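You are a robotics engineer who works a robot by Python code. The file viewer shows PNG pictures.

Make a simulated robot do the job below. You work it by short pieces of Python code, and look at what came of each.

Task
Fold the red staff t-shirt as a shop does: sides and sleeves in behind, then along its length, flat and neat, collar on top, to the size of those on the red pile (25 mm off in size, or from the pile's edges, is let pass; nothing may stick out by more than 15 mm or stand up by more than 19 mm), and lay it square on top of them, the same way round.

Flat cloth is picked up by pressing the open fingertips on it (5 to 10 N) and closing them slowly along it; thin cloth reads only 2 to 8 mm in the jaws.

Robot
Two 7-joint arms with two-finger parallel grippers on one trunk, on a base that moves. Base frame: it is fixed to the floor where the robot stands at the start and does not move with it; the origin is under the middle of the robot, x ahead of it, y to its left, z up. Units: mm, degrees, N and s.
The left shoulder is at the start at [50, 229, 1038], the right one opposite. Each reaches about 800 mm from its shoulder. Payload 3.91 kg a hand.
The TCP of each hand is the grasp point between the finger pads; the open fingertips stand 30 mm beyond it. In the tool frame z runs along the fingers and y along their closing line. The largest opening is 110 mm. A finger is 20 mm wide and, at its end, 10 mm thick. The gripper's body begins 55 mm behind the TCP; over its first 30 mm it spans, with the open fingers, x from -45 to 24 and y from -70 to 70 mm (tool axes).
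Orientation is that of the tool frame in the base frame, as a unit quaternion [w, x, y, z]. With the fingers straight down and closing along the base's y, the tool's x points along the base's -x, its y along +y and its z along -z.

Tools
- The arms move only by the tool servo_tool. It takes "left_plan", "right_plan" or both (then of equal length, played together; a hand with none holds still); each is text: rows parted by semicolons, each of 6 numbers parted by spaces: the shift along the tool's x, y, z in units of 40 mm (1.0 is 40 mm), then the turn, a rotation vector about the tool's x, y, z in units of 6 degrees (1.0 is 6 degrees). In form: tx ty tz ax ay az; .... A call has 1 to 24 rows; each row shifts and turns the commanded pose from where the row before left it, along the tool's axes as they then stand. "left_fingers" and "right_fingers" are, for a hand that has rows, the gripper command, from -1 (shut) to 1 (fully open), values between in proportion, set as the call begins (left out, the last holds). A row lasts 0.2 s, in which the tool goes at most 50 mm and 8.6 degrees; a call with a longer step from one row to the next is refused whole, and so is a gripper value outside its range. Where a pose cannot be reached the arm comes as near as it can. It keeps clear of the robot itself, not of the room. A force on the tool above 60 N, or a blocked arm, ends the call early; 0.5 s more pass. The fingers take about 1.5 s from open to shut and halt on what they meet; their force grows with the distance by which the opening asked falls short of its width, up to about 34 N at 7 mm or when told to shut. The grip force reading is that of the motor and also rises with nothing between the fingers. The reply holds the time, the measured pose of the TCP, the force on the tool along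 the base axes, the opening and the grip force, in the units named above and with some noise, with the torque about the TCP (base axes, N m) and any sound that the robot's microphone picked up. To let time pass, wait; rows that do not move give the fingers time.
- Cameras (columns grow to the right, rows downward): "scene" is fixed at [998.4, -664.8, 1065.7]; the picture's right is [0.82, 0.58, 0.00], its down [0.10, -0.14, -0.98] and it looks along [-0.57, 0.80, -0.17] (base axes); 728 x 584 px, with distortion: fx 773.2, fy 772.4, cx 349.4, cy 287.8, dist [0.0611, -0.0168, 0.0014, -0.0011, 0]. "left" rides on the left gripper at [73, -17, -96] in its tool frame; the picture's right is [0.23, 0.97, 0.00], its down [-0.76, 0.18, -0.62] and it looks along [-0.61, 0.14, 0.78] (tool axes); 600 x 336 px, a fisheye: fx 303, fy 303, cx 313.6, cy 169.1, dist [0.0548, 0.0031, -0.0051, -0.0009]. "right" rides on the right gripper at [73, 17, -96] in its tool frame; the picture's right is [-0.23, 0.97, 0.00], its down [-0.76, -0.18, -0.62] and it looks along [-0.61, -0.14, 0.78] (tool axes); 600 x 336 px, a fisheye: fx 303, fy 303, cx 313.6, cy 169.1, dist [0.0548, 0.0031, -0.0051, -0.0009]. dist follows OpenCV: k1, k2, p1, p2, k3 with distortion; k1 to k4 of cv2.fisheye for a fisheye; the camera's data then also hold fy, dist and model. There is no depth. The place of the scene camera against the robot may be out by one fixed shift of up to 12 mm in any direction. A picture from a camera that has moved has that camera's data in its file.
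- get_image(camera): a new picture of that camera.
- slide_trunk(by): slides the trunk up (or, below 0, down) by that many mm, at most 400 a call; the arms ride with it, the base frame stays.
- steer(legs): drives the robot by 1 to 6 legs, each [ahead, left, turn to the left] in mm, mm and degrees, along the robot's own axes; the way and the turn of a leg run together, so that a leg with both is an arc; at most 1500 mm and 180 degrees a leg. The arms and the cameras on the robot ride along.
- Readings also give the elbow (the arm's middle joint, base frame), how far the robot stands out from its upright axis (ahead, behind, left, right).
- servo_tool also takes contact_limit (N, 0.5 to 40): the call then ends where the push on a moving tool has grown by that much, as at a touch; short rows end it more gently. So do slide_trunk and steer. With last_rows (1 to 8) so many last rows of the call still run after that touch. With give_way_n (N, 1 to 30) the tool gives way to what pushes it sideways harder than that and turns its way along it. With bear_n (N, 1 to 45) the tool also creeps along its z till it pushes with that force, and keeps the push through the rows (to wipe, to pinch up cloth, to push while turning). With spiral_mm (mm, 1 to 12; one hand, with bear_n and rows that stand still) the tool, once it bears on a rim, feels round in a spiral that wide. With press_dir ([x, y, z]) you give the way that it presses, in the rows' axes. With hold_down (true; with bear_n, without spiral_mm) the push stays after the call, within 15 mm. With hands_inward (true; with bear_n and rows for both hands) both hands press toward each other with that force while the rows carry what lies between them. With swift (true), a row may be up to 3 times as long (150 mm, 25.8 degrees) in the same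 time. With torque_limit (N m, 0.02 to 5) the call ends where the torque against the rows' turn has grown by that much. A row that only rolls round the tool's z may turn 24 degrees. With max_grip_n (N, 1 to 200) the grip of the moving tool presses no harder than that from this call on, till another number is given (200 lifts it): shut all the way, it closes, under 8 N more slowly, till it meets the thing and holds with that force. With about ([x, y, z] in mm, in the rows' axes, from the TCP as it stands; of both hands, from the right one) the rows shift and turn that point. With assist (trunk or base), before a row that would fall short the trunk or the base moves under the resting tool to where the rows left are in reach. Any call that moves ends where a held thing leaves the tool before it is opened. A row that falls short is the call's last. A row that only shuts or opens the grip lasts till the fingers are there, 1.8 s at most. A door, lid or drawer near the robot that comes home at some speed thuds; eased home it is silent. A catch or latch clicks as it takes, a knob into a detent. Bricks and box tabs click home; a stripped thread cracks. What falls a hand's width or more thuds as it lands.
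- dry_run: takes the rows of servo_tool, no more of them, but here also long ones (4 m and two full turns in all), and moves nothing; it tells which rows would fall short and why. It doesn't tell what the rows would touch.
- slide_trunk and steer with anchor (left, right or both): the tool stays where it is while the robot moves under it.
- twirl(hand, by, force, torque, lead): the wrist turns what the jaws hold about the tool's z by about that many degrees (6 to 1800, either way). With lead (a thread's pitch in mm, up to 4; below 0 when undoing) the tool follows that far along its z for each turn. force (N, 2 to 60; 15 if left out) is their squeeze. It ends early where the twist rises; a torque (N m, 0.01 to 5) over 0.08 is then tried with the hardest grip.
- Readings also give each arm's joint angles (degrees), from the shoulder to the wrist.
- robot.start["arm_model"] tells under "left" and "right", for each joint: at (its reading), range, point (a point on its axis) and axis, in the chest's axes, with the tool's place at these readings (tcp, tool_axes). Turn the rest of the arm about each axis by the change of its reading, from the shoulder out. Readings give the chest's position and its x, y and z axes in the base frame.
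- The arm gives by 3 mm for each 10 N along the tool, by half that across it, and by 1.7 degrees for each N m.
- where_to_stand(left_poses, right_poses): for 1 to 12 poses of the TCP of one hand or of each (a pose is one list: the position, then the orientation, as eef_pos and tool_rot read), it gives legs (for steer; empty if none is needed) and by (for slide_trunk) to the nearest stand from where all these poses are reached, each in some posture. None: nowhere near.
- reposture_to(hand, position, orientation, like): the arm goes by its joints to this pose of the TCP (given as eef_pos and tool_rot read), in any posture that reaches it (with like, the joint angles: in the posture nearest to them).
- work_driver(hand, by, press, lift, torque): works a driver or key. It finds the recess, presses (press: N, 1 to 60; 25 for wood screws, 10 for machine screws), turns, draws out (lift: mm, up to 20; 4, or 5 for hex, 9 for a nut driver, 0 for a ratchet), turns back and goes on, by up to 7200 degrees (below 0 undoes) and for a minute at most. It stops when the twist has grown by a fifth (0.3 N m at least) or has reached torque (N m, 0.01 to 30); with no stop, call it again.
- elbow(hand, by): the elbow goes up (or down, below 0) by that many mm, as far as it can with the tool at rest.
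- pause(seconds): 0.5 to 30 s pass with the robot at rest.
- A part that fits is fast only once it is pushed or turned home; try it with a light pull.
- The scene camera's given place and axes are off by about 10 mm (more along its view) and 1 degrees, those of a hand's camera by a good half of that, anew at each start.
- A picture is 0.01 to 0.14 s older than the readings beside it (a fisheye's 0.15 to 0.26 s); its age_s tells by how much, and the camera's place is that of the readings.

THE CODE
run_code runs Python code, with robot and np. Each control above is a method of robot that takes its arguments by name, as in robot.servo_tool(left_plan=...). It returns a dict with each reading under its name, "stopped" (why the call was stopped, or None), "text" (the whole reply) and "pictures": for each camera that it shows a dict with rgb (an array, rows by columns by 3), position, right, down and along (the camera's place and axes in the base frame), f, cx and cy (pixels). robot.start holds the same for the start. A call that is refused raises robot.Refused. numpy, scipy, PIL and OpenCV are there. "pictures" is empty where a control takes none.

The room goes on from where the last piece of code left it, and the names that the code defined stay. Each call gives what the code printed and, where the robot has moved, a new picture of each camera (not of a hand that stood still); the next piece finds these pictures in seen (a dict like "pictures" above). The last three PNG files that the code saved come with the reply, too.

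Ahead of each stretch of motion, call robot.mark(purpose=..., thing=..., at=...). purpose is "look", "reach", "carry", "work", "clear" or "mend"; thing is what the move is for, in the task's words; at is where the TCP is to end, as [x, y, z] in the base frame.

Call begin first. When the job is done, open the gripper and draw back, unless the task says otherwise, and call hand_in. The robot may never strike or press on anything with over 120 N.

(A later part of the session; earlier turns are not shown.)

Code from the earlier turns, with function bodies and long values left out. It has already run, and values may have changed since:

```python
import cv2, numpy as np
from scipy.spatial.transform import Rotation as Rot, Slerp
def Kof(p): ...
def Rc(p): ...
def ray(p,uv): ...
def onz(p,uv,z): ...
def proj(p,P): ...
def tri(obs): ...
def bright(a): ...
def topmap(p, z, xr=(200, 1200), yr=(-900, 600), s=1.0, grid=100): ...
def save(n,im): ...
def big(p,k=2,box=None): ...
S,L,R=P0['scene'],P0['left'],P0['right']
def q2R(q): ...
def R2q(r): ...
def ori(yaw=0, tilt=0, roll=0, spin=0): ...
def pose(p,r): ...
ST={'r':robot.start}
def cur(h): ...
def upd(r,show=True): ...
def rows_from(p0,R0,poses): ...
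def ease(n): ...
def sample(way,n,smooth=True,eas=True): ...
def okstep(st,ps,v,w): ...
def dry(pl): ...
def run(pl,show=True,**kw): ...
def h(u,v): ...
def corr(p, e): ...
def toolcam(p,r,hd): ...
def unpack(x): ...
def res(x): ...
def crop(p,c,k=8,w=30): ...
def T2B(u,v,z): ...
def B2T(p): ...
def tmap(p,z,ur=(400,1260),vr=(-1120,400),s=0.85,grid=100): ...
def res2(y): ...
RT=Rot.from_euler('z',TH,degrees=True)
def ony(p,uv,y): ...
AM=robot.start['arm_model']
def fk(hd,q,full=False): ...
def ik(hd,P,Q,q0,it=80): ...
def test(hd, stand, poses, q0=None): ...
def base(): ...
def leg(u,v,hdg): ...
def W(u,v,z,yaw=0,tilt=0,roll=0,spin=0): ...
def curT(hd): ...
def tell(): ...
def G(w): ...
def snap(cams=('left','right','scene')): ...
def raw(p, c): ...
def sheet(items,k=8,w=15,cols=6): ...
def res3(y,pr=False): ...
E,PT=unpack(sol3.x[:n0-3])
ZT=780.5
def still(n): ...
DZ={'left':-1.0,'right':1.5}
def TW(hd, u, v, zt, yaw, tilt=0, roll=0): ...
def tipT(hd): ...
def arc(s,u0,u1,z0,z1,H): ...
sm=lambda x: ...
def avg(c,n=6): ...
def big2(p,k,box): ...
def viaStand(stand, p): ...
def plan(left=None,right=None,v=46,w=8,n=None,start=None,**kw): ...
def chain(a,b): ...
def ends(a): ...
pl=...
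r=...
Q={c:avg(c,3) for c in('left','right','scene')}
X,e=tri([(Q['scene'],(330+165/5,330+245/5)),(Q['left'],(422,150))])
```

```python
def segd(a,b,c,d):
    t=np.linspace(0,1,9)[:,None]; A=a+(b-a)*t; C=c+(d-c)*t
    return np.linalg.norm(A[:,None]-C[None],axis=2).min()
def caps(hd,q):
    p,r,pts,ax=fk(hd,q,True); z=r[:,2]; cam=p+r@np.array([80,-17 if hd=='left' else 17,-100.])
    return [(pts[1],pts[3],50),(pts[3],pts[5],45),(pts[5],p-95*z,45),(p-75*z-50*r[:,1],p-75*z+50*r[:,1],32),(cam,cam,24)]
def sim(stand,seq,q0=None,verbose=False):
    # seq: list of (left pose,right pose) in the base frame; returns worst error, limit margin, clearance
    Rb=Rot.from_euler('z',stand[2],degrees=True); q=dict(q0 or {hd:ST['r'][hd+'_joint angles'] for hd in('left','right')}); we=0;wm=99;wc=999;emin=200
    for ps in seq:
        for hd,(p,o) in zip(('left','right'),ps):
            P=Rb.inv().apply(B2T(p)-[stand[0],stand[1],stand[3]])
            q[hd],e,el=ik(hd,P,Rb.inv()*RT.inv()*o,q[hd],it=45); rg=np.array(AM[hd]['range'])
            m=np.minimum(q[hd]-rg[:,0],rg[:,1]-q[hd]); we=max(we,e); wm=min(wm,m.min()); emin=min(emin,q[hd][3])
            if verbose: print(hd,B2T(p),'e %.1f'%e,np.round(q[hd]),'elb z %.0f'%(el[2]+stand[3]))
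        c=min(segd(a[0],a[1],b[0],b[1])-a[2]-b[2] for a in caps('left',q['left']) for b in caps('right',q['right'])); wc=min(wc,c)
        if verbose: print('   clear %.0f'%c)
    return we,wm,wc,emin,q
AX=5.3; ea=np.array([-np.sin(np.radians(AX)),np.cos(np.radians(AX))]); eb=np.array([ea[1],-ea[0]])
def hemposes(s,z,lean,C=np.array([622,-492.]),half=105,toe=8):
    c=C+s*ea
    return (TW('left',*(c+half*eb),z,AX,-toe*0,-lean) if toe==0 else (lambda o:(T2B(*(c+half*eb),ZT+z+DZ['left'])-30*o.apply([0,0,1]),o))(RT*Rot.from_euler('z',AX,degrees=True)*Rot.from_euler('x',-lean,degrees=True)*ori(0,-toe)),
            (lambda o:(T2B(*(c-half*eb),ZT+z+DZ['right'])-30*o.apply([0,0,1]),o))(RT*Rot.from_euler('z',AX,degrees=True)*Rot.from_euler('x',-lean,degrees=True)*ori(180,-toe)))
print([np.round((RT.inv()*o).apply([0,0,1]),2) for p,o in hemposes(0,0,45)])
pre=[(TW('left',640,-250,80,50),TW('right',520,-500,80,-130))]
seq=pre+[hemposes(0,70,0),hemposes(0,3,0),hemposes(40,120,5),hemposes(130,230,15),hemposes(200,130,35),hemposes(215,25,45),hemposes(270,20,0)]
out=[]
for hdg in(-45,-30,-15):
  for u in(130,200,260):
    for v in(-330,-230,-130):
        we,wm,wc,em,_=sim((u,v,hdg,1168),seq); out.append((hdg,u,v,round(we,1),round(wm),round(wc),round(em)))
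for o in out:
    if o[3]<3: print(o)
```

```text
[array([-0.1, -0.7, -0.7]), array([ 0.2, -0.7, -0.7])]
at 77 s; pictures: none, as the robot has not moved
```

```python
print(out)
_=sim((200,-230,-30,1168),seq,verbose=True)
```

```text
[(-45, 130, -330, np.float64(307.9), 1, 40, 52), (-45, 130, -230, np.float64(184.3), 1, 40, 34), (-45, 130, -130, np.float64(60.4), 1, 21, 5), (-45, 200, -330, np.float64(235.0), 1, 40, 64), (-45, 200, -230, np.float64(119.0), 1, 40, 61), (-45, 200, -130, np.float64(15.7), 1, 34, 17), (-45, 260, -330, np.float64(206.4), 1, 37, 74), (-45, 260, -230, np.float64(105.5), 1, 40, 75), (-45, 260, -130, np.float64(5.6), 1, 40, 40), (-30, 130, -330, np.float64(237.6), 1, 40, 35), (-30, 130, -230, np.float64(87.1), 1, 18, 3), (-30, 130, -130, np.float64(109.3), 1, 20, 3), (-30, 200, -330, np.float64(189.6), 1, 40, 63), (-30, 200, -230, np.float64(61.3), 1, 35, 24), (-30, 200, -130, np.float64(66.3), 1, 26, 3), (-30, 260, -330, np.float64(174.9), 1, 37, 75), (-30, 260, -230, np.float64(60.6), 1, 34, 51), (-30, 260, -130, np.float64(488.2), 1, 56, 3), (-15, 130, -330, np.float64(136.9), 1, 13, 3), (-15, 130, -230, np.float64(102.8), 1, 16, 3), (-15, 130, -130, np.float64(195.2), 1, 28, 3), (-15, 200, -330, np.float64(114.6), 1, 27, 31), (-15, 200, -230, np.float64(89.5), 1, 39, 3), (-15, 200, -130, np.float64(190.9), 1, 40, 3), (-15, 260, -330, np.float64(114.3), 1, 25, 57), (-15, 260, -230, np.float64(401.0), 1, 43, 3), (-15, 260, -130, np.float64(538.3), 1, 81, 3)]
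left [ 640.  -250.   889.5] e 0.0 [  75.   53.  -90.  117. -103.   84.  -35.] elb z 1117
right [ 520. -500.  892.] e 0.0 [  94.   26. -110.  105.  -91.   71.   -1.] elb z 1180
   clear 81
left [ 730.7 -481.9  879.2] e 0.0 [  79.    2.  -88.   38.  -91.   85. -110.] elb z 1110
right [ 513.3 -502.1  881.7] e 0.0 [  91.   31. -110.  112. -103.   66.   49.] elb z 1167
   clear 40
left [ 730.7 -481.9  812.2] e 0.0 [  73.   -4.  -89.   24.  -92.   79. -117.] elb z 1079
right [ 513.3 -502.1  814.7] e 0.0 [  83.   29. -113.  106. -111.   61.   49.] elb z 1126
   clear 40
left [ 726.8 -439.5  929.1] e 0.0 [  82.   19.  -86.   64.  -89.   85. -100.] elb z 1128
right [ 509.4 -459.7  931.6] e 0.0 [  95.   24. -105.  116. -101.   76.   58.] elb z 1189
   clear 40
left [ 718.  -344.8 1038.2] e 0.0 [ 88.  43. -78.  92. -81.  86. -96.] elb z 1165
right [ 500.6 -365.  1040.7] e 0.0 [109.   4. -94. 113. -86.  92.  71.] elb z 1267
   clear 40
left [ 710.7 -265.8  933.8] e 0.0 [  67.   67.  -77.  108.  -81.   54. -114.] elb z 1117
right [ 493.2 -286.   936.3] e 15.3 [  94.  -22. -106.   97. -100.  106.   83.] elb z 1184
   clear 35
left [ 708.9 -246.9  825.5] e 0.0 [  49.   67.  -77.  100.  -69.   34. -141.] elb z 1079
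right [ 491.5 -267.1  828. ] e 61.3 [  64.  -22. -115.   80. -126.  114.   76.] elb z 1039
   clear 52
left [ 705.8 -213.1  829.2] e 0.0 [  69.   55.  -90.   98.  -96.   77. -102.] elb z 1099
right [ 488.4 -233.2  831.7] e 0.0 [  64.   -9.  -99.  100. -124.   88.   76.] elb z 1030
   clear 40
at 77 s; pictures: none, as the robot has not moved
```

```python
Rc_=corr(R,E['right']); Lc_=corr(L,E['left'])
save('a',np.vstack([big2(Rc_,6,(400,0,600,60)),big2(Lc_,6,(400,0,600,60))])); save('b',big2(Rc_,6,(40,60,240,220)))
for nm,p,uv in [('Rfoot end',Rc_,(165,84)),('Rfoot',Rc_,(78,178)),('Rbar',Rc_,(493,5)),('Rbar2',Rc_,(497,33)),('Rdark',Rc_,(553,15)),('Ldark',Lc_,(471,3))]:
    print(nm,[B2T(onz(p,uv,z)[0]) for z in(0,30,200)])
def hp(s,z,lean,farhand,C=np.array([622,-487.]),half=105,toe=8):
    c=C+s*ea; o={}
    for hd in('left','right'):
        far=hd==farhand
        Rr=RT*Rot.from_euler('z',AX,degrees=True)*Rot.from_euler('x',-lean,degrees=True)*ori(0 if far else 180,-toe)
        o[hd]=(T2B(*(c+(half if far else -half)*eb),ZT+z+DZ[hd])-30*Rr.apply([0,0,1]),Rr)
    return o['left'],o['right']
path=[(0,70,0),(0,3,0),(30,100,5),(80,170,12),(135,110,25),(165,25,35),(220,20,0)]
import itertools
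for fh,pre,hs,us,vs in [('left',[(TW('left',640,-250,80,50),TW('right',520,-500,80,-130))],(-45,-30),(200,260),(-220,-150)),
                 ('right',[(TW('left',520,-250,80,135),TW('right',640,-500,80,-45))],(15,30,45),(130,200,260),(-600,-520,-440))]:
    for hdg,u,v in itertools.product(hs,us,vs):
        we,wm,wc,em,_=sim((u,v,hdg,1168),pre+[hp(*x,fh) for x in path])
        if we<25: print(fh,hdg,u,v,'err %.1f margin %.0f clear %.0f elbow %.0f'%(we,wm,wc,em))
```

```text
Rfoot end [array([  469.5, -1045.5,     0. ]), array([  464. , -1025.7,    30. ]), array([ 432.4, -913.1,  200. ])]
Rfoot [array([  719.8, -2025.2,     0. ]), array([  708., -1981.,    30.]), array([  641.2, -1730.4,   200. ])]
Rbar [array([598.3, 397.3,   0. ]), array([589.5, 381.3,  30. ]), array([539.9, 290.5, 200. ])]
Rbar2 [array([723.4, 403.8,   0. ]), array([711.5, 387.7,  30. ]), array([644.2, 295.9, 200. ])]
Rdark [array([693.9, 709.5,   0. ]), array([682.8, 685.7,  30. ]), array([619.6, 550.9, 200. ])]
Ldark [array([456., 688.,   0.]), array([454.8, 672.2,  30. ]), array([447.9, 582.7, 200. ])]
left -45 200 -150 err 0.1 margin 1 clear 40 elbow 29
left -45 260 -220 err 9.4 margin 1 clear 40 elbow 73
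left -45 260 -150 err 0.0 margin 3 clear 40 elbow 51
left -30 200 -220 err 0.1 margin 1 clear 40 elbow 18
left -30 260 -220 err 0.2 margin 2 clear 40 elbow 49
right 30 200 -440 err 6.1 margin 1 clear 37 elbow 33
right 30 260 -440 err 0.2 margin 3 clear 40 elbow 55
right 45 200 -520 err 0.1 margin 2 clear 40 elbow 32
right 45 260 -600 err 20.7 margin 10 clear 30 elbow 17
right 45 260 -520 err 0.3 margin 5 clear 40 elbow 52
at 77 s; pictures: a.png, b.png
```

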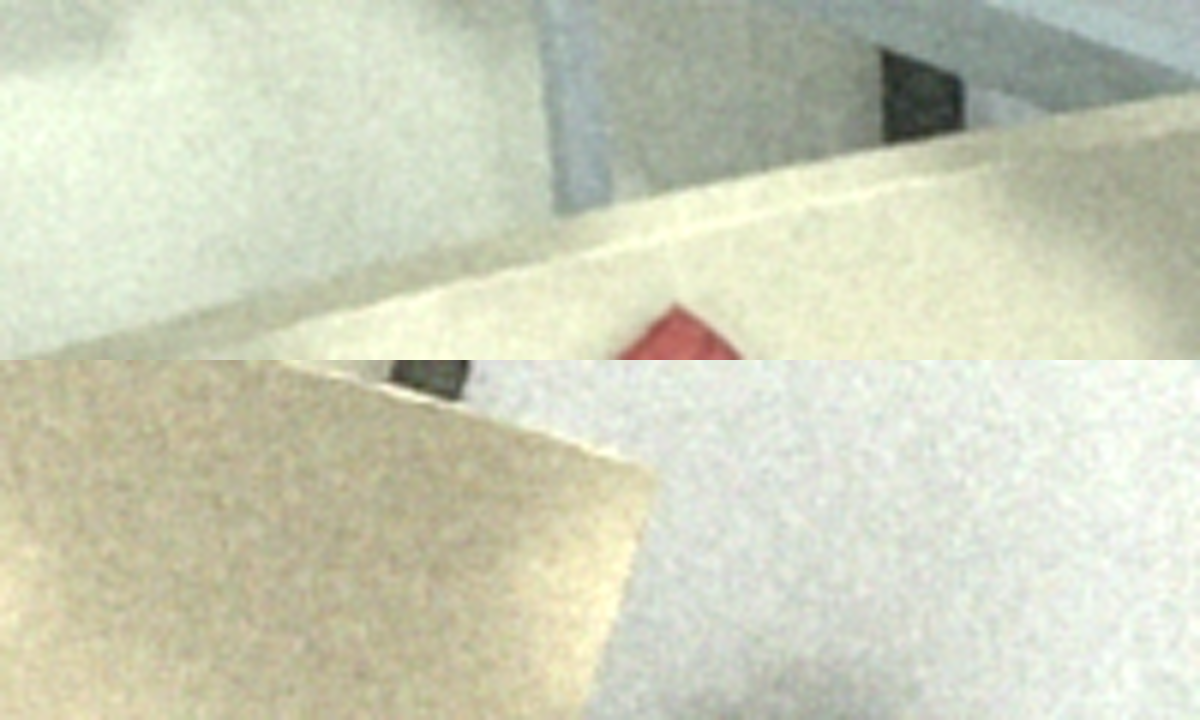

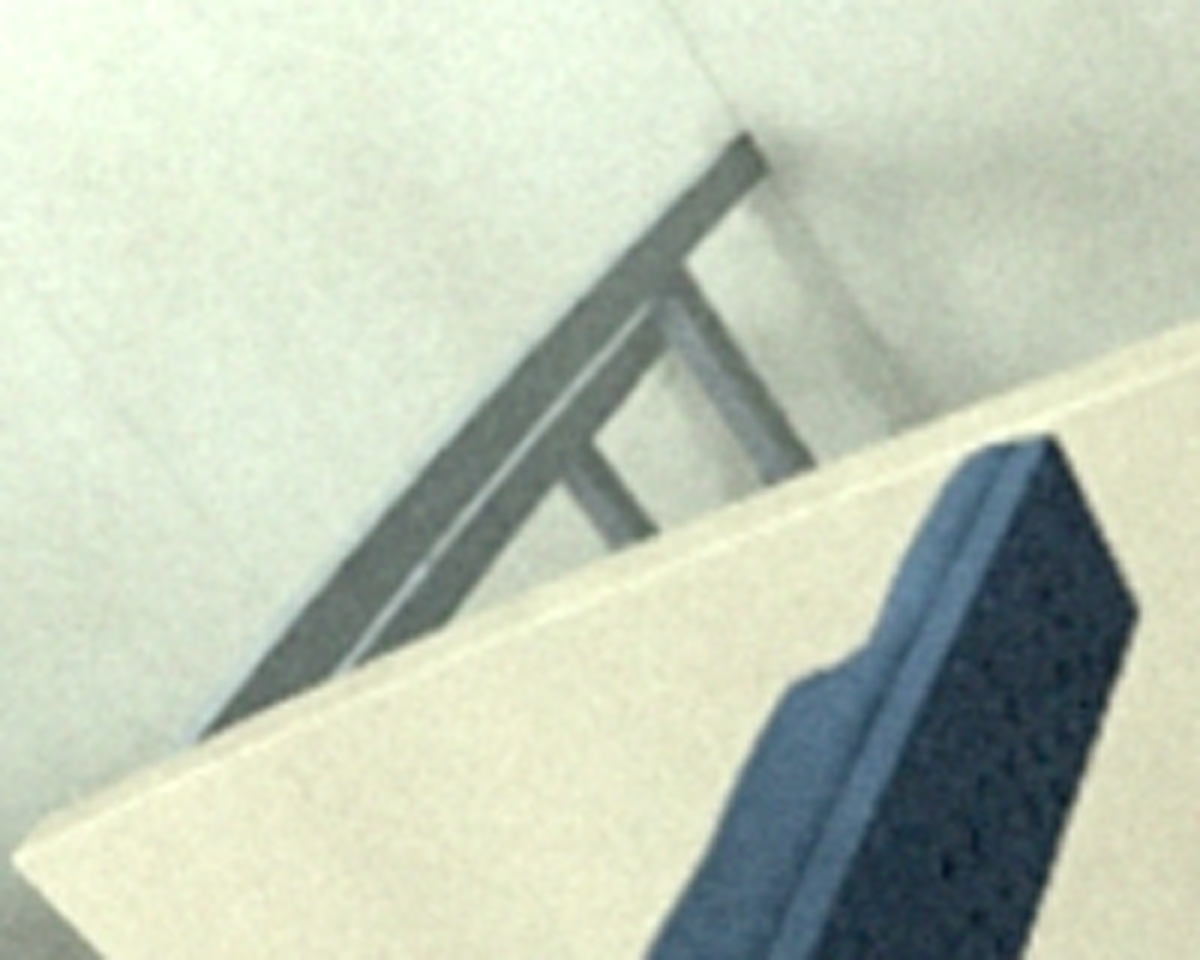

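```python
pre=[(TW('left',520,-250,80,135),TW('right',640,-500,80,-45))]
for hdg,u,v in itertools.product((35,42,50),(215,235),(-530,-490,-450)):
    we,wm,wc,em,_=sim((u,v,hdg,1168),pre+[hp(*x,'right') for x in path])
    print(hdg,u,v,'err %.1f margin %.0f clear %.0f elbow %.0f'%(we,wm,wc,em))
_=sim((225,-490,42,1168),pre+[hp(*x,'right') for x in path],verbose=True)
```

```text
35 215 -530 err 23.5 margin 10 clear 27 elbow 17
35 215 -490 err 0.3 margin 6 clear 40 elbow 25
35 215 -450 err 20.0 margin 1 clear 34 elbow 48
35 235 -530 err 13.5 margin 9 clear 32 elbow 17
35 235 -490 err 0.2 margin 7 clear 40 elbow 35
35 235 -450 err 12.2 margin 1 clear 36 elbow 53
42 215 -530 err 0.2 margin 7 clear 40 elbow 19
42 215 -490 err 8.2 margin 1 clear 38 elbow 46
42 215 -450 err 66.7 margin 1 clear 40 elbow 60
42 235 -530 err 0.2 margin 9 clear 40 elbow 31
42 235 -490 err 0.1 margin 2 clear 40 elbow 52
42 235 -450 err 54.0 margin 1 clear 40 elbow 65
50 215 -530 err 6.5 margin 1 clear 39 elbow 46
50 215 -490 err 60.8 margin 1 clear 40 elbow 61
50 215 -450 err 115.2 margin 1 clear 40 elbow 72
50 235 -530 err 0.2 margin 3 clear 40 elbow 51
50 235 -490 err 44.7 margin 1 clear 40 elbow 65
50 235 -450 err 98.1 margin 1 clear 40 elbow 76
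left [ 520.  -250.   889.5] e 0.0 [  75.   13.  -90.  100. -105.   90.    0.] elb z 1087
right [ 640. -500.  892.] e 0.0 [ 104.   75. -125.  135. -103.   72.  -32.] elb z 1180
   clear 89
left [ 513.3 -497.1  879.2] e 0.0 [  63.  -22.  -95.   94. -122.   95.   78.] elb z 1041
right [ 730.7 -476.9  881.7] e 0.1 [ 101.   68. -122.  109.  -85.   70. -106.] elb z 1183
   clear 40
left [ 513.3 -497.1  812.2] e 0.0 [  59.  -21. -103.   88. -127.   87.   77.] elb z 1018
right [ 730.7 -476.9  814.7] e 0.0 [  90.   64. -121.  104.  -89.   62. -106.] elb z 1157
   clear 40
left [ 510.3 -464.6  909.1] e 0.0 [  68.  -14.  -91.  102. -116.   92.   78.] elb z 1059
right [ 727.7 -444.5  911.6] e 0.0 [  99.   61. -114.  106.  -83.   80. -100.] elb z 1186
   clear 40
left [ 505.3 -411.3  978.6] e 0.0 [  74.   -2.  -80.  111. -106.   91.   74.] elb z 1088
right [ 722.7 -391.1  981.1] e 0.0 [ 104.   48. -110.   98.  -75.   93.  -96.] elb z 1215
   clear 40
left [ 499.7 -350.2  916.4] e 0.0 [  64.   16.  -81.  114. -106.   76.   58.] elb z 1037
right [ 717.1 -330.   918.9] e 0.0 [  95.   28. -114.   77.  -75.   96.  -95.] elb z 1186
   clear 40
left [ 496.5 -315.8  828.8] e 0.0 [  53.   25.  -82.  105. -102.   62.   38.] elb z 994
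right [ 713.9 -295.7  831.3] e 0.0 [  82.   10. -117.   49.  -77.   99. -103.] elb z 1116
   clear 40
left [ 493.  -278.   829.2] e 0.0 [  66.   16.  -95.  109. -123.   83.   59.] elb z 1041
right [ 710.4 -257.9  831.7] e 0.0 [  84.   28. -108.   73.  -81.   70. -100.] elb z 1130
   clear 40
at 77 s; pictures: none, as the robot has not moved
```

```python
st3=(222,-497,38)
def via2(st,pp): return [viaStand(st,p) for p in pp]
tl,tr=tipT('left'),tipT('right')
hv=via2(st3,hp(0,110,0,'right'))
print([B2T(p) for p,o in hv])
plA=plan(left=[TW('left',tl[0]+4,tl[1],50,90,0,6),TW('left',570,-200,110,105),hv[0]],right=[TW('right',tr[0],tr[1],50,-90),TW('right',600,-600,110,-70),hv[1]],v=42)
print(len(plA['left'][1])); dry(plA)
path=[(0,3,0),(30,100,4),(80,175,10),(135,110,18),(165,25,22),(215,20,0)]
ps=[via2(st3,hp(*x,'right')) for x in path]
full={hd:(cur(hd),plA[hd][1][1::2][:-1]+[plA[hd][1][-1]]+[p[i] for p in ps]) for i,hd in enumerate(('left','right'))}
print(len(full['left'][1])); r=dry(full)
```

```text
[array([ 458.7, -497.3,  919.2]), array([ 606.6, -658. ,  921.7])]
19
left hand would fall short: row 2, 3, 4, 5, 6, 7, 8, 9, 10, 11, 12, 13, 14, 15, 16, 17, 18, 19 (row 2: joint 4 at its end (1 is at the shoulder); short by 13.0 mm and 0.0 degrees; the last pose is in reach with the trunk moved by -50.0 mm; with assist the robot looks for a place from which the rows are in reach)
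15
left hand would fall short: row 1, 2, 3, 4, 5, 6, 7, 8 (row 1: joint 4 at its end (1 is at the shoulder); short by 15.0 mm and 0.0 degrees; another posture of the arm reaches the last pose; with assist the robot looks for a place from which the rows are in reach)
at 77 s; pictures: scene
```

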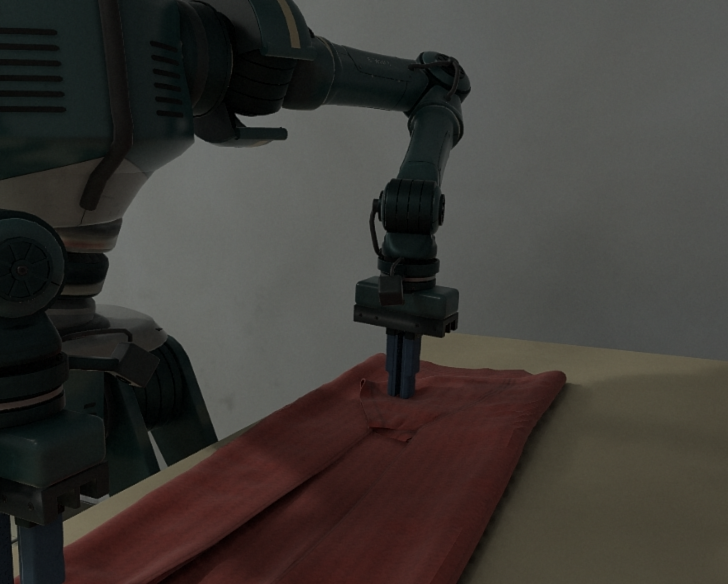

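```python
def firstpart(st3,zh=65,toe=8):
    hv=via2(st3,hp(0,zh,0,'right',toe=toe))
    return plan(left=[TW('left',tl[0]+3,tl[1],40,90,0,14),TW('left',600,-130,70,100,0,5),TW('left',570,-330,75,115),hv[0]],right=[TW('right',tr[0],tr[1],45,-90),TW('right',570,-570,80,-75),hv[1]],v=42)
for st3 in [(222,-497,38),(222,-515,38),(205,-510,33)]:
    plA=firstpart(st3); print(st3,len(plA['left'][1])); dry(plA)
    ps=[via2(st3,hp(*x,'right')) for x in path]
    full={hd:(cur(hd),plA[hd][1][1::2][:-1]+[plA[hd][1][-1]]+[p[i] for p in ps]) for i,hd in enumerate(('left','right'))}
    print(len(full['left'][1])); r=dry(full)
```

```text
(222, -497, 38) 20
every row is in reach
16
every row is in reach
(222, -515, 38) 19
every row is in reach
15
every row is in reach
(205, -510, 33) 19
every row is in reach
15
every row is in reach
at 77 s; pictures: scene
```

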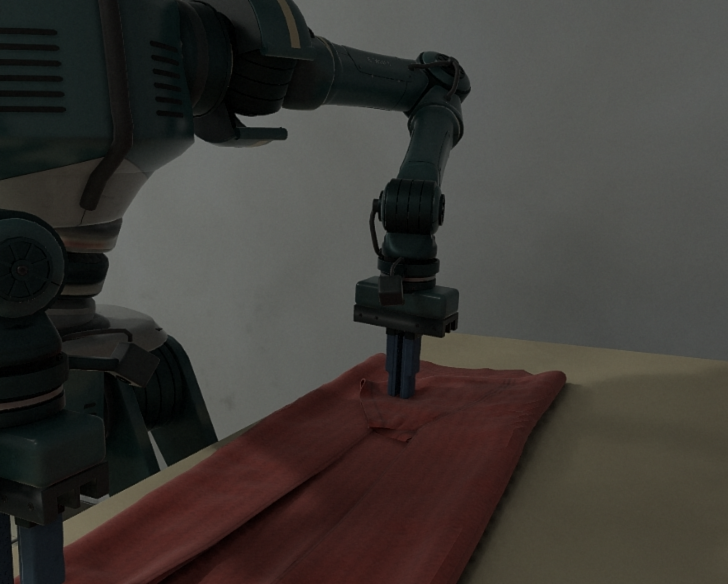

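```python
st3=(215,-505,36); plA=firstpart(st3,70); r=dry(plA)
def part(pl,a,b=None): return {hd:((pl[hd][0] if a==0 else pl[hd][1][a-1]),pl[hd][1][a:b]) for hd in pl}
if 'fall short' not in r['text']:
    robot.mark(purpose='reach',thing='hem corners of the red t-shirt',at=hp(0,70,0,'right')[1][0].tolist())
    r=run(plA); tell()
    Qa=snap()
    if not r['stopped']:
        lg=leg(*st3); print(lg); r=upd(robot.steer(legs=[lg])); tell(); print(tipT('left'),tipT('right'))
    Q={c:avg(c,2) for c in('left','right','scene')}
    save('a',tmap(Qa['scene'],ZT+7,(380,900),(-550,250),1.6,50))
    save('b',np.hstack([tmap(Q['left'],ZT+7,(420,820),(-640,-340),2,20),tmap(Q['right'],ZT+7,(420,820),(-640,-340),2,20)]))
```

```text
every row is in reach
t 81.4 stopped None base [310.7, -231.6, -8.0] chest [310.4, -232.9, 1168.9]
  left [529.3, -434.2, 878.0] [0.023, 0.94, -0.333, 0.066] F [0.0, 0.1, 0.2] w 4.9 g 0.1 J [66.8, -15.1, -94.8, 97.3, -119.9, 93.0, 81.0]
  right [699.9, -571.2, 881.6] [-0.067, 0.331, 0.941, 0.024] F [-0.1, 0.2, 0.3] w 30.0 g 0.1 J [98.9, 54.4, -120.3, 100.0, -80.3, 68.8, -108.5]
left uvz [ 476.1 -491.9  878. ] z-axis [0.098, -0.099, -0.99] yaw 134.4 elbow [ 623.7 -222.9 1052. ]
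right uvz [ 629.9 -647.6  881.6] z-axis [-0.099, 0.102, -0.99] yaw -45.3 elbow [ 398.9 -783.8 1189. ]
base [ 282.1 -265.6  -14.6]
[-114.1, -230.1, 50.57]
t 84.1 stopped None base [279.0, -482.9, 43.0] chest [272.8, -484.1, 1168.8]
  left [566.9, -440.3, 878.4] [-0.005, 0.992, 0.103, 0.07] F [0.1, -0.1, 0.4] w 4.9 g 0.1 J [66.8, -14.9, -94.7, 97.5, -119.9, 92.9, 81.0]
  right [781.0, -394.4, 881.7] [-0.069, -0.106, 0.992, -0.007] F [0.0, -0.1, 0.6] w 30.0 g 0.0 J [99.0, 54.4, -120.3, 100.1, -80.4, 68.8, -108.4]
left uvz [ 512.8 -502.3  878.4] z-axis [0.14, 0.008, -0.99] yaw -174.7 elbow [ 396.8 -218.  1052. ]
right uvz [ 730.7 -481.2  881.7] z-axis [-0.138, -0.013, -0.99] yaw 5.6 elbow [ 691.1 -746.9 1189.1]
base [ 221.9 -511.7   36.4]
[ 517.  -502.1   69.2] [ 726.6 -481.6   70. ]
at 84 s; pictures: scene, right, left, a.png, b.png
```

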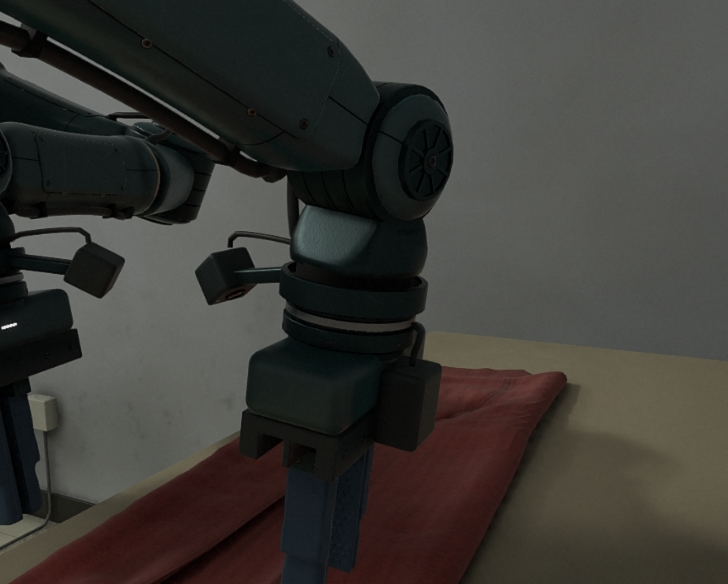

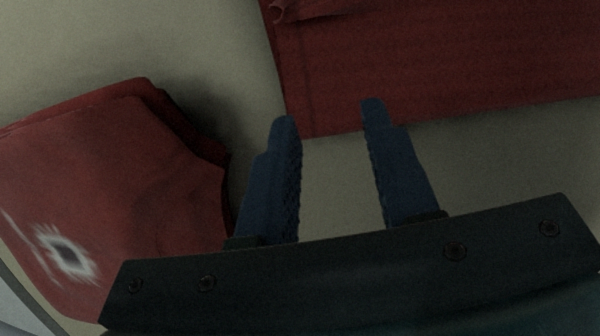

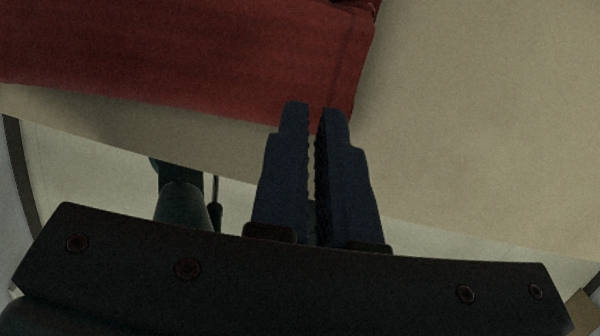

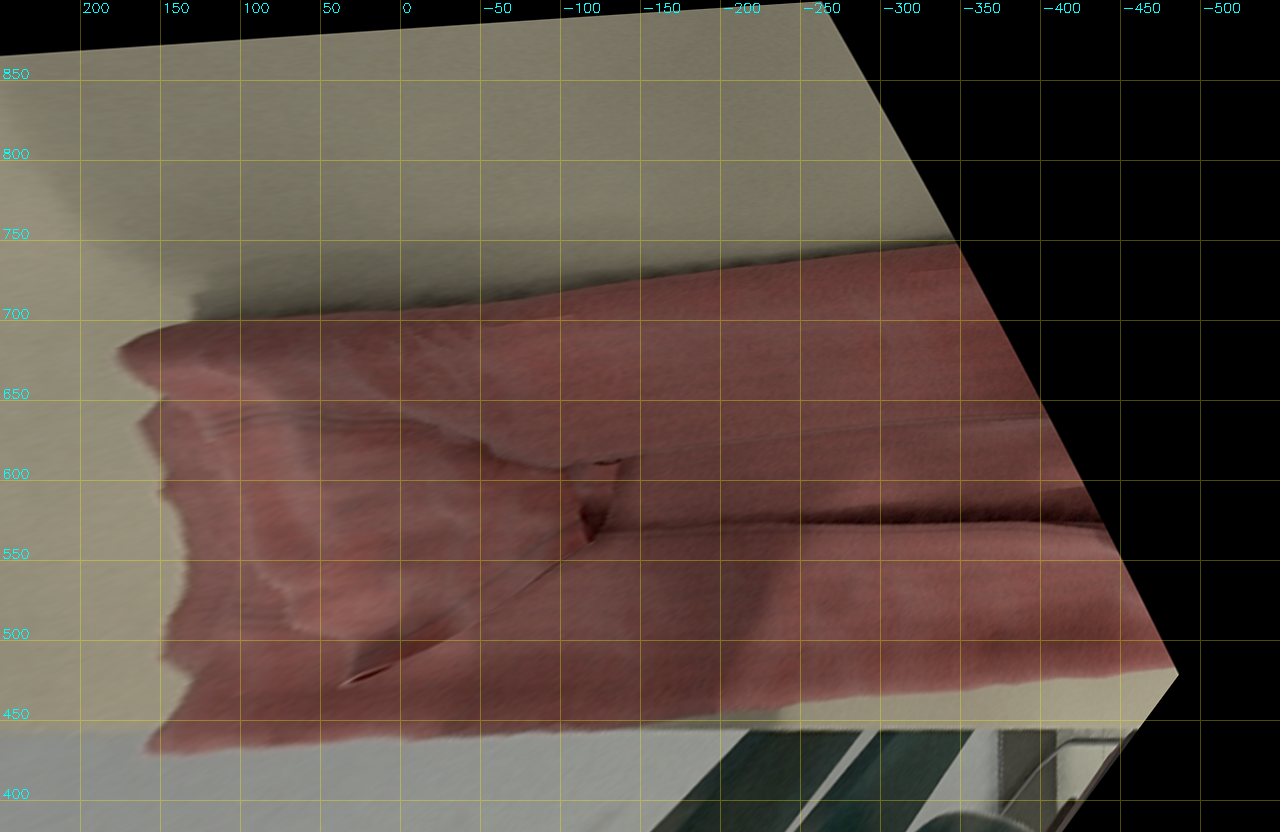

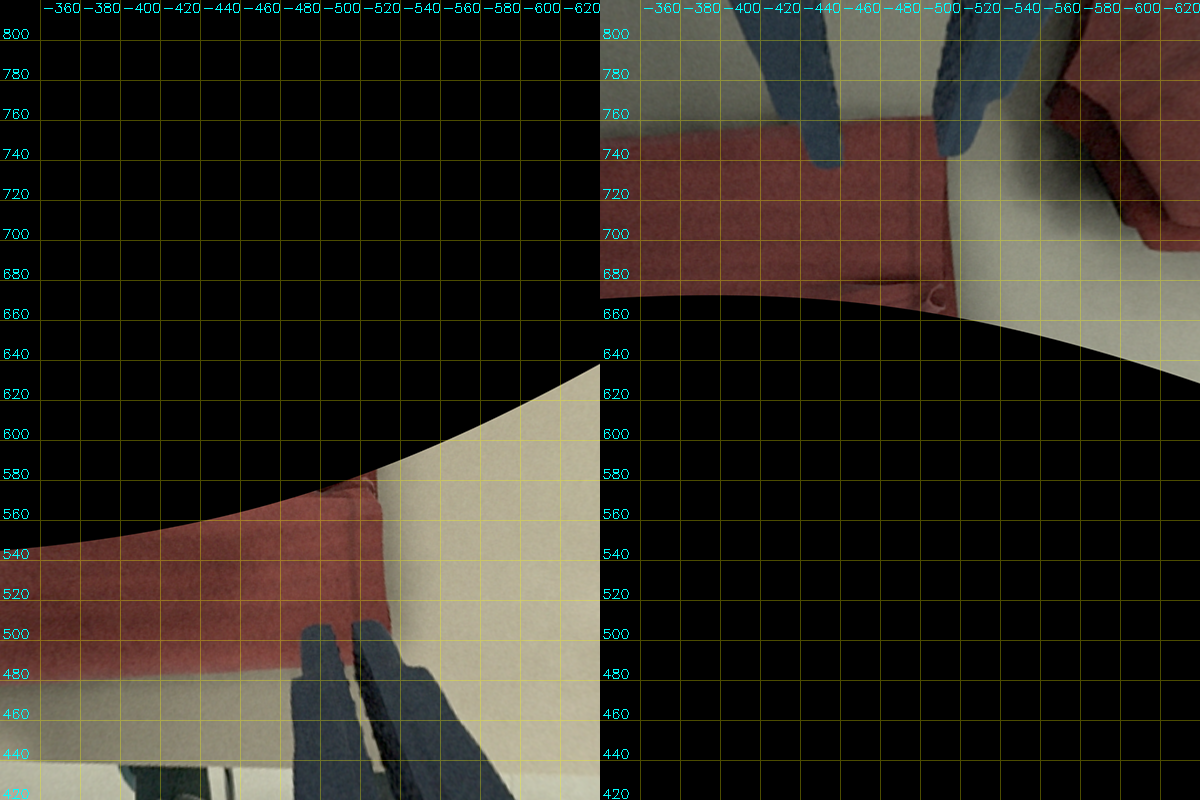

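```python
C0=np.array([623.5,-488.]); HP=lambda s,z,lean,half=107,d=0: hp(s,z,lean,'right',C=C0+d*eb,half=half,toe=2)
a=HP(0,16,0); pl=plan(left=[a[0]],right=[a[1]],v=14); print(len(pl['left'][1]))
r=dry(pl)
if 'fall short' not in r['text']:
    robot.mark(purpose='reach',thing='hem corners of the red t-shirt',at=a[1][0].tolist())
    r=run(pl,left_fingers=G(48),right_fingers=G(48),max_grip_n=200)
    r=upd(robot.servo_tool(left_plan=still(7),right_plan=still(7),bear_n=7)); print(tipT('left'),tipT('right'))
    Q=snap(); save('a',np.hstack([big2(Q['left'],3,(180,0,440,260)),big2(Q['right'],3,(180,0,440,260))]))
```

```text
6
every row is in reach
t 85.8 stopped None base [279.0, -483.1, 43.0] chest [273.3, -484.6, 1168.7]
  left [569.6, -436.0, 825.4] [-0.004, 0.994, 0.104, 0.015] F [0.1, 0.0, 0.2] w 47.9 g 0.0 J [62.5, -15.1, -98.3, 88.6, -118.3, 88.6, 75.0]
  right [781.0, -391.7, 827.7] [-0.02, -0.105, 0.994, -0.001] F [-0.1, -0.1, 0.4] w 48.3 g 0.1 J [93.1, 51.9, -122.7, 99.9, -91.0, 60.3, -102.0]
t 87.3 stopped None base [279.0, -483.1, 43.0] chest [272.3, -484.5, 1169.0]
  left [570.0, -436.5, 814.1] [-0.002, 0.995, 0.103, 0.016] F [-1.0, 0.8, 6.4] w 47.9 g 0.1 J [61.5, -15.1, -99.4, 87.3, -119.1, 87.0, 74.2]
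  right [780.8, -391.2, 817.1] [-0.018, -0.105, 0.994, -0.001] F [0.4, -0.8, 6.1] w 48.3 g 0.1 J [91.5, 51.3, -122.8, 98.9, -91.8, 59.0, -101.9]
[ 517.2 -498.8    4.6] [ 729.8 -478.1    5.1]
at 87 s; pictures: scene, right, left, a.png
```

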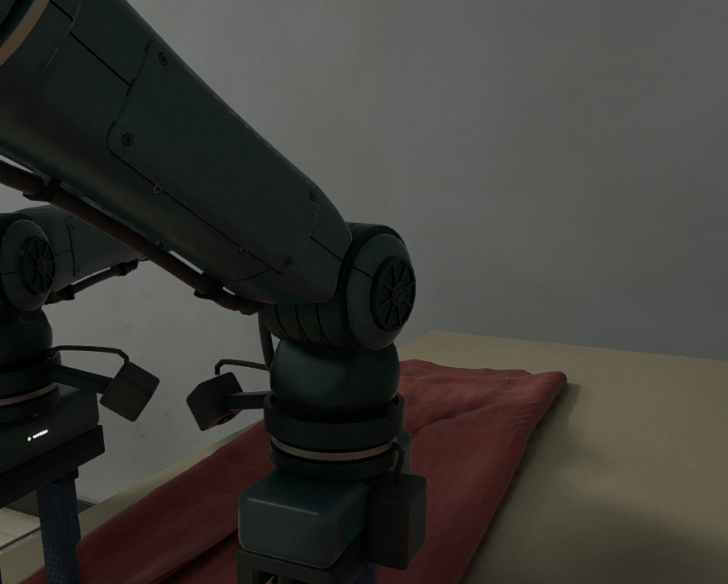

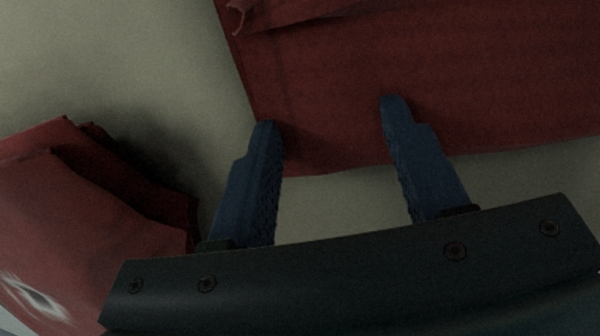

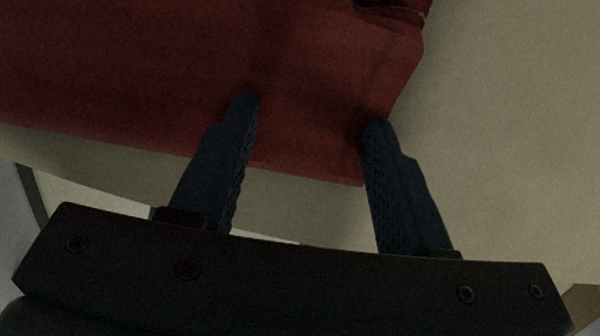

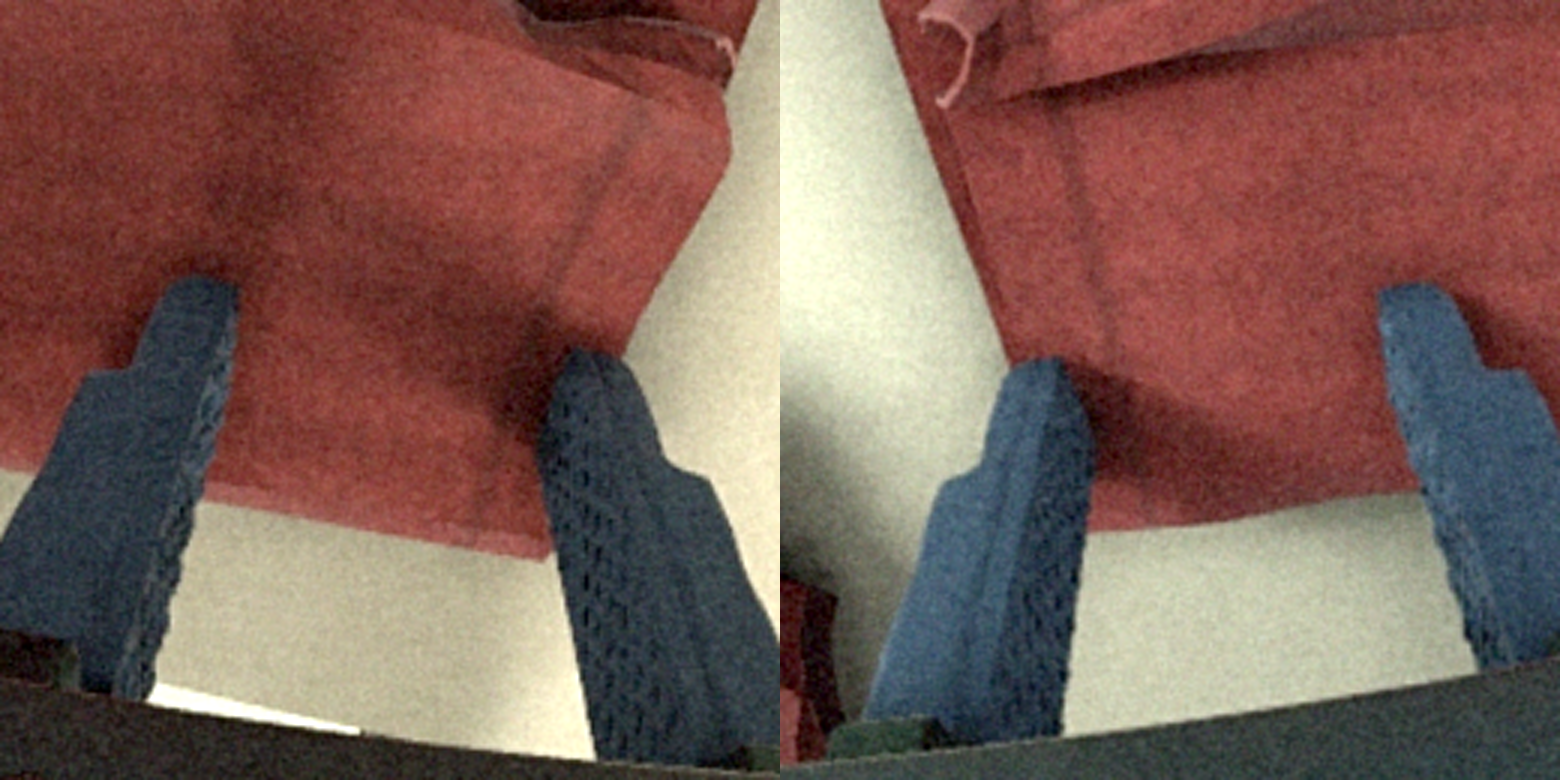

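```python
robot.mark(purpose='work',thing='pinch the hem corners of the red t-shirt',at=ST['r']['right_eef_pos'])
r=upd(robot.servo_tool(left_plan=still(8),right_plan=still(8),bear_n=7,left_fingers=-1,right_fingers=-1,max_grip_n=7.8)); print(tipT('left'),tipT('right'))
Q=snap(); save('a',np.hstack([big2(Q['left'],3,(180,0,440,260)),big2(Q['right'],3,(180,0,440,260))]))
save('b',tmap(Q['scene'],ZT+7,(380,900),(-550,250),1.6,50))
```

```text
t 92.1 stopped None base [279.0, -483.1, 43.0] chest [272.4, -484.5, 1168.8]
  left [569.9, -436.0, 813.8] [0.0, 0.994, 0.104, 0.019] F [1.0, 0.3, 6.8] w 6.8 g 7.8 J [61.5, -14.9, -99.5, 87.7, -119.4, 86.8, 74.5]
  right [780.1, -390.4, 817.0] [-0.018, -0.105, 0.994, 0.0] F [0.1, 0.8, 6.9] w 7.6 g 9.7 J [91.3, 51.3, -122.5, 98.9, -92.0, 59.0, -101.7]
[ 517.4 -498.4    4.3] [ 729.2 -477.1    5. ]
at 92 s; pictures: scene, right, left, a.png, b.png
```

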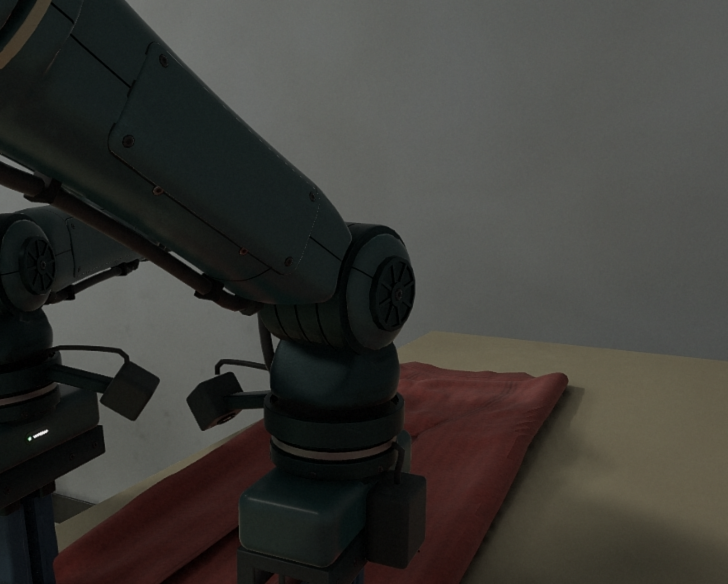

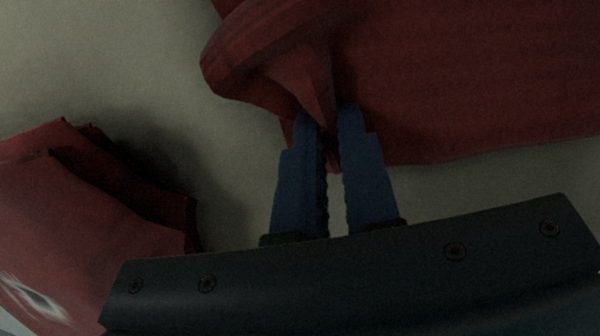

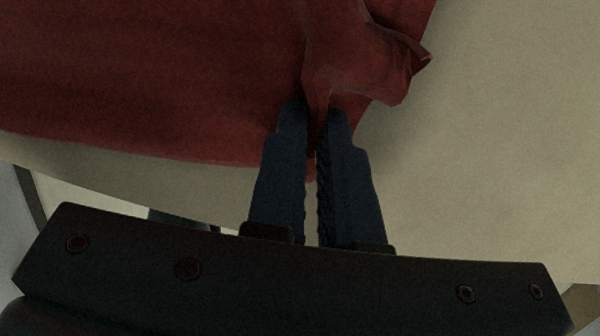

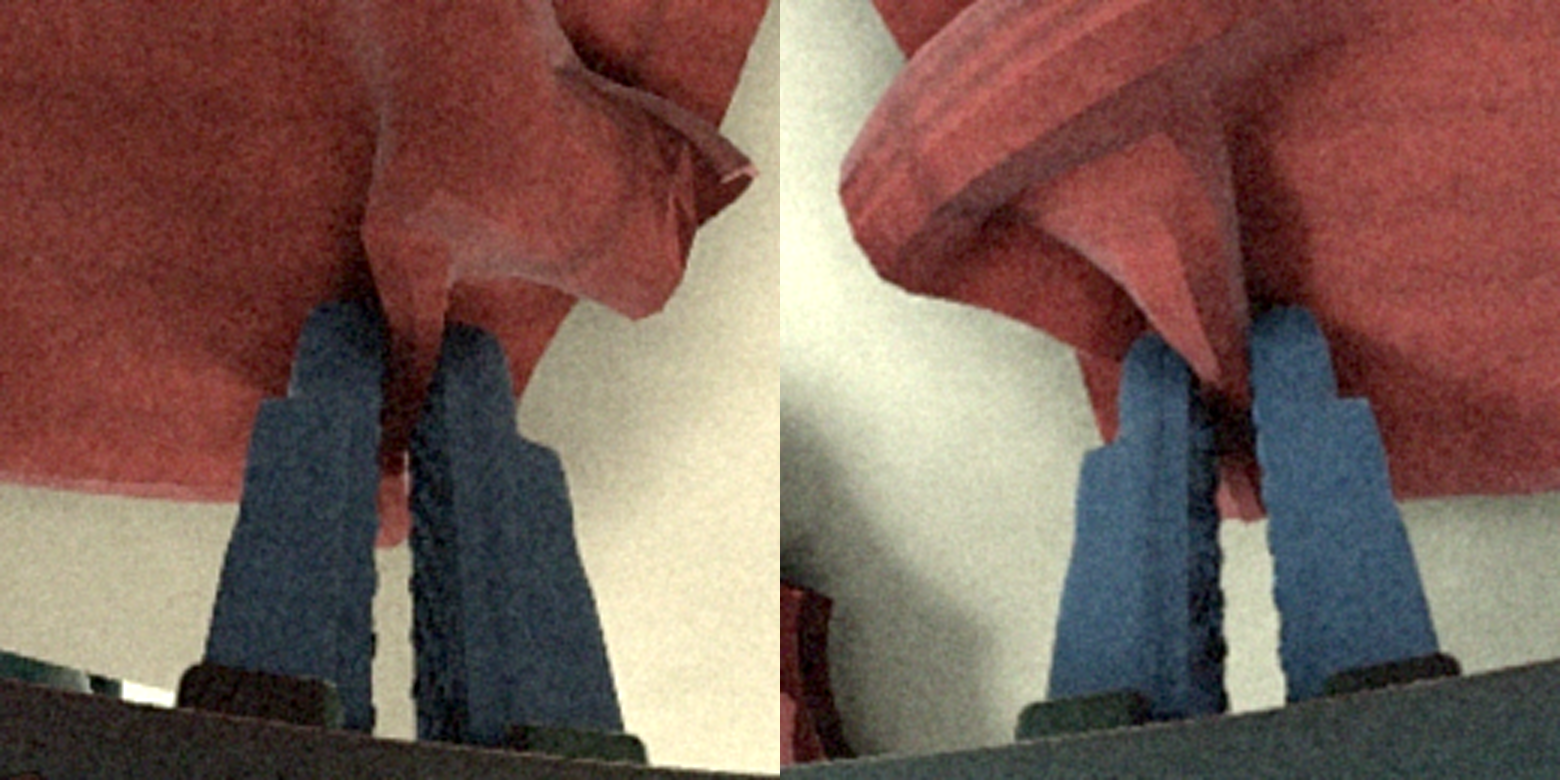

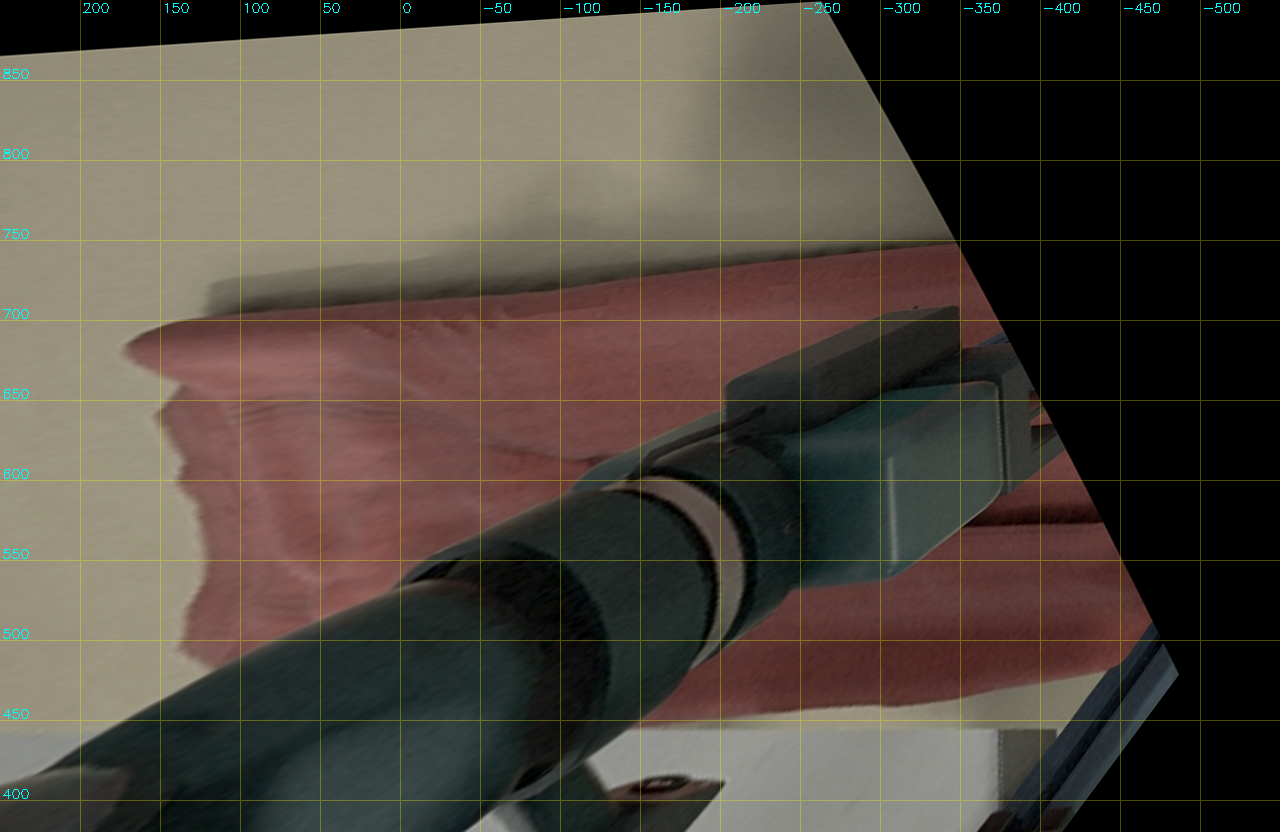

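```python
ps=[HP(6,40,1),HP(30,105,4)]
pl=plan(left=[p[0] for p in ps],right=[p[1] for p in ps],v=22)
r=dry(pl)
if 'fall short' not in r['text']:
    robot.mark(purpose='work',thing='fold the hem of the red t-shirt up to its shoulders',at=HP(555,25,20)[1][0].tolist())
    r=run(pl,left_fingers=-1,right_fingers=-1,max_grip_n=12); print(tipT('left'),tipT('right'))
    Q=snap(); save('a',np.vstack([big2(Q['left'],2,(0,0,600,260)),big2(Q['right'],2,(0,0,600,260))])); save('b',big2(Q['scene'],2,(0,300,728,584)))
```

```text
every row is in reach
t 93.9 stopped None base [279.0, -483.1, 43.0] chest [273.0, -484.2, 1168.8]
  left [563.2, -404.7, 911.6] [0.03, 0.994, 0.105, 0.017] F [0.5, 0.4, -0.1] w 5.3 g 13.9 J [69.5, -8.3, -87.6, 100.0, -109.9, 94.7, 75.4]
  right [774.7, -360.0, 914.0] [-0.013, -0.101, 0.994, -0.038] F [-0.4, 0.1, 0.0] w 6.5 g 24.8 J [101.2, 48.0, -117.1, 100.8, -84.5, 74.7, -98.7]
[ 514.2 -468.3  102.2] [ 727.6 -448.6  102.1]
at 94 s; pictures: scene, right, left, a.png, b.png
```

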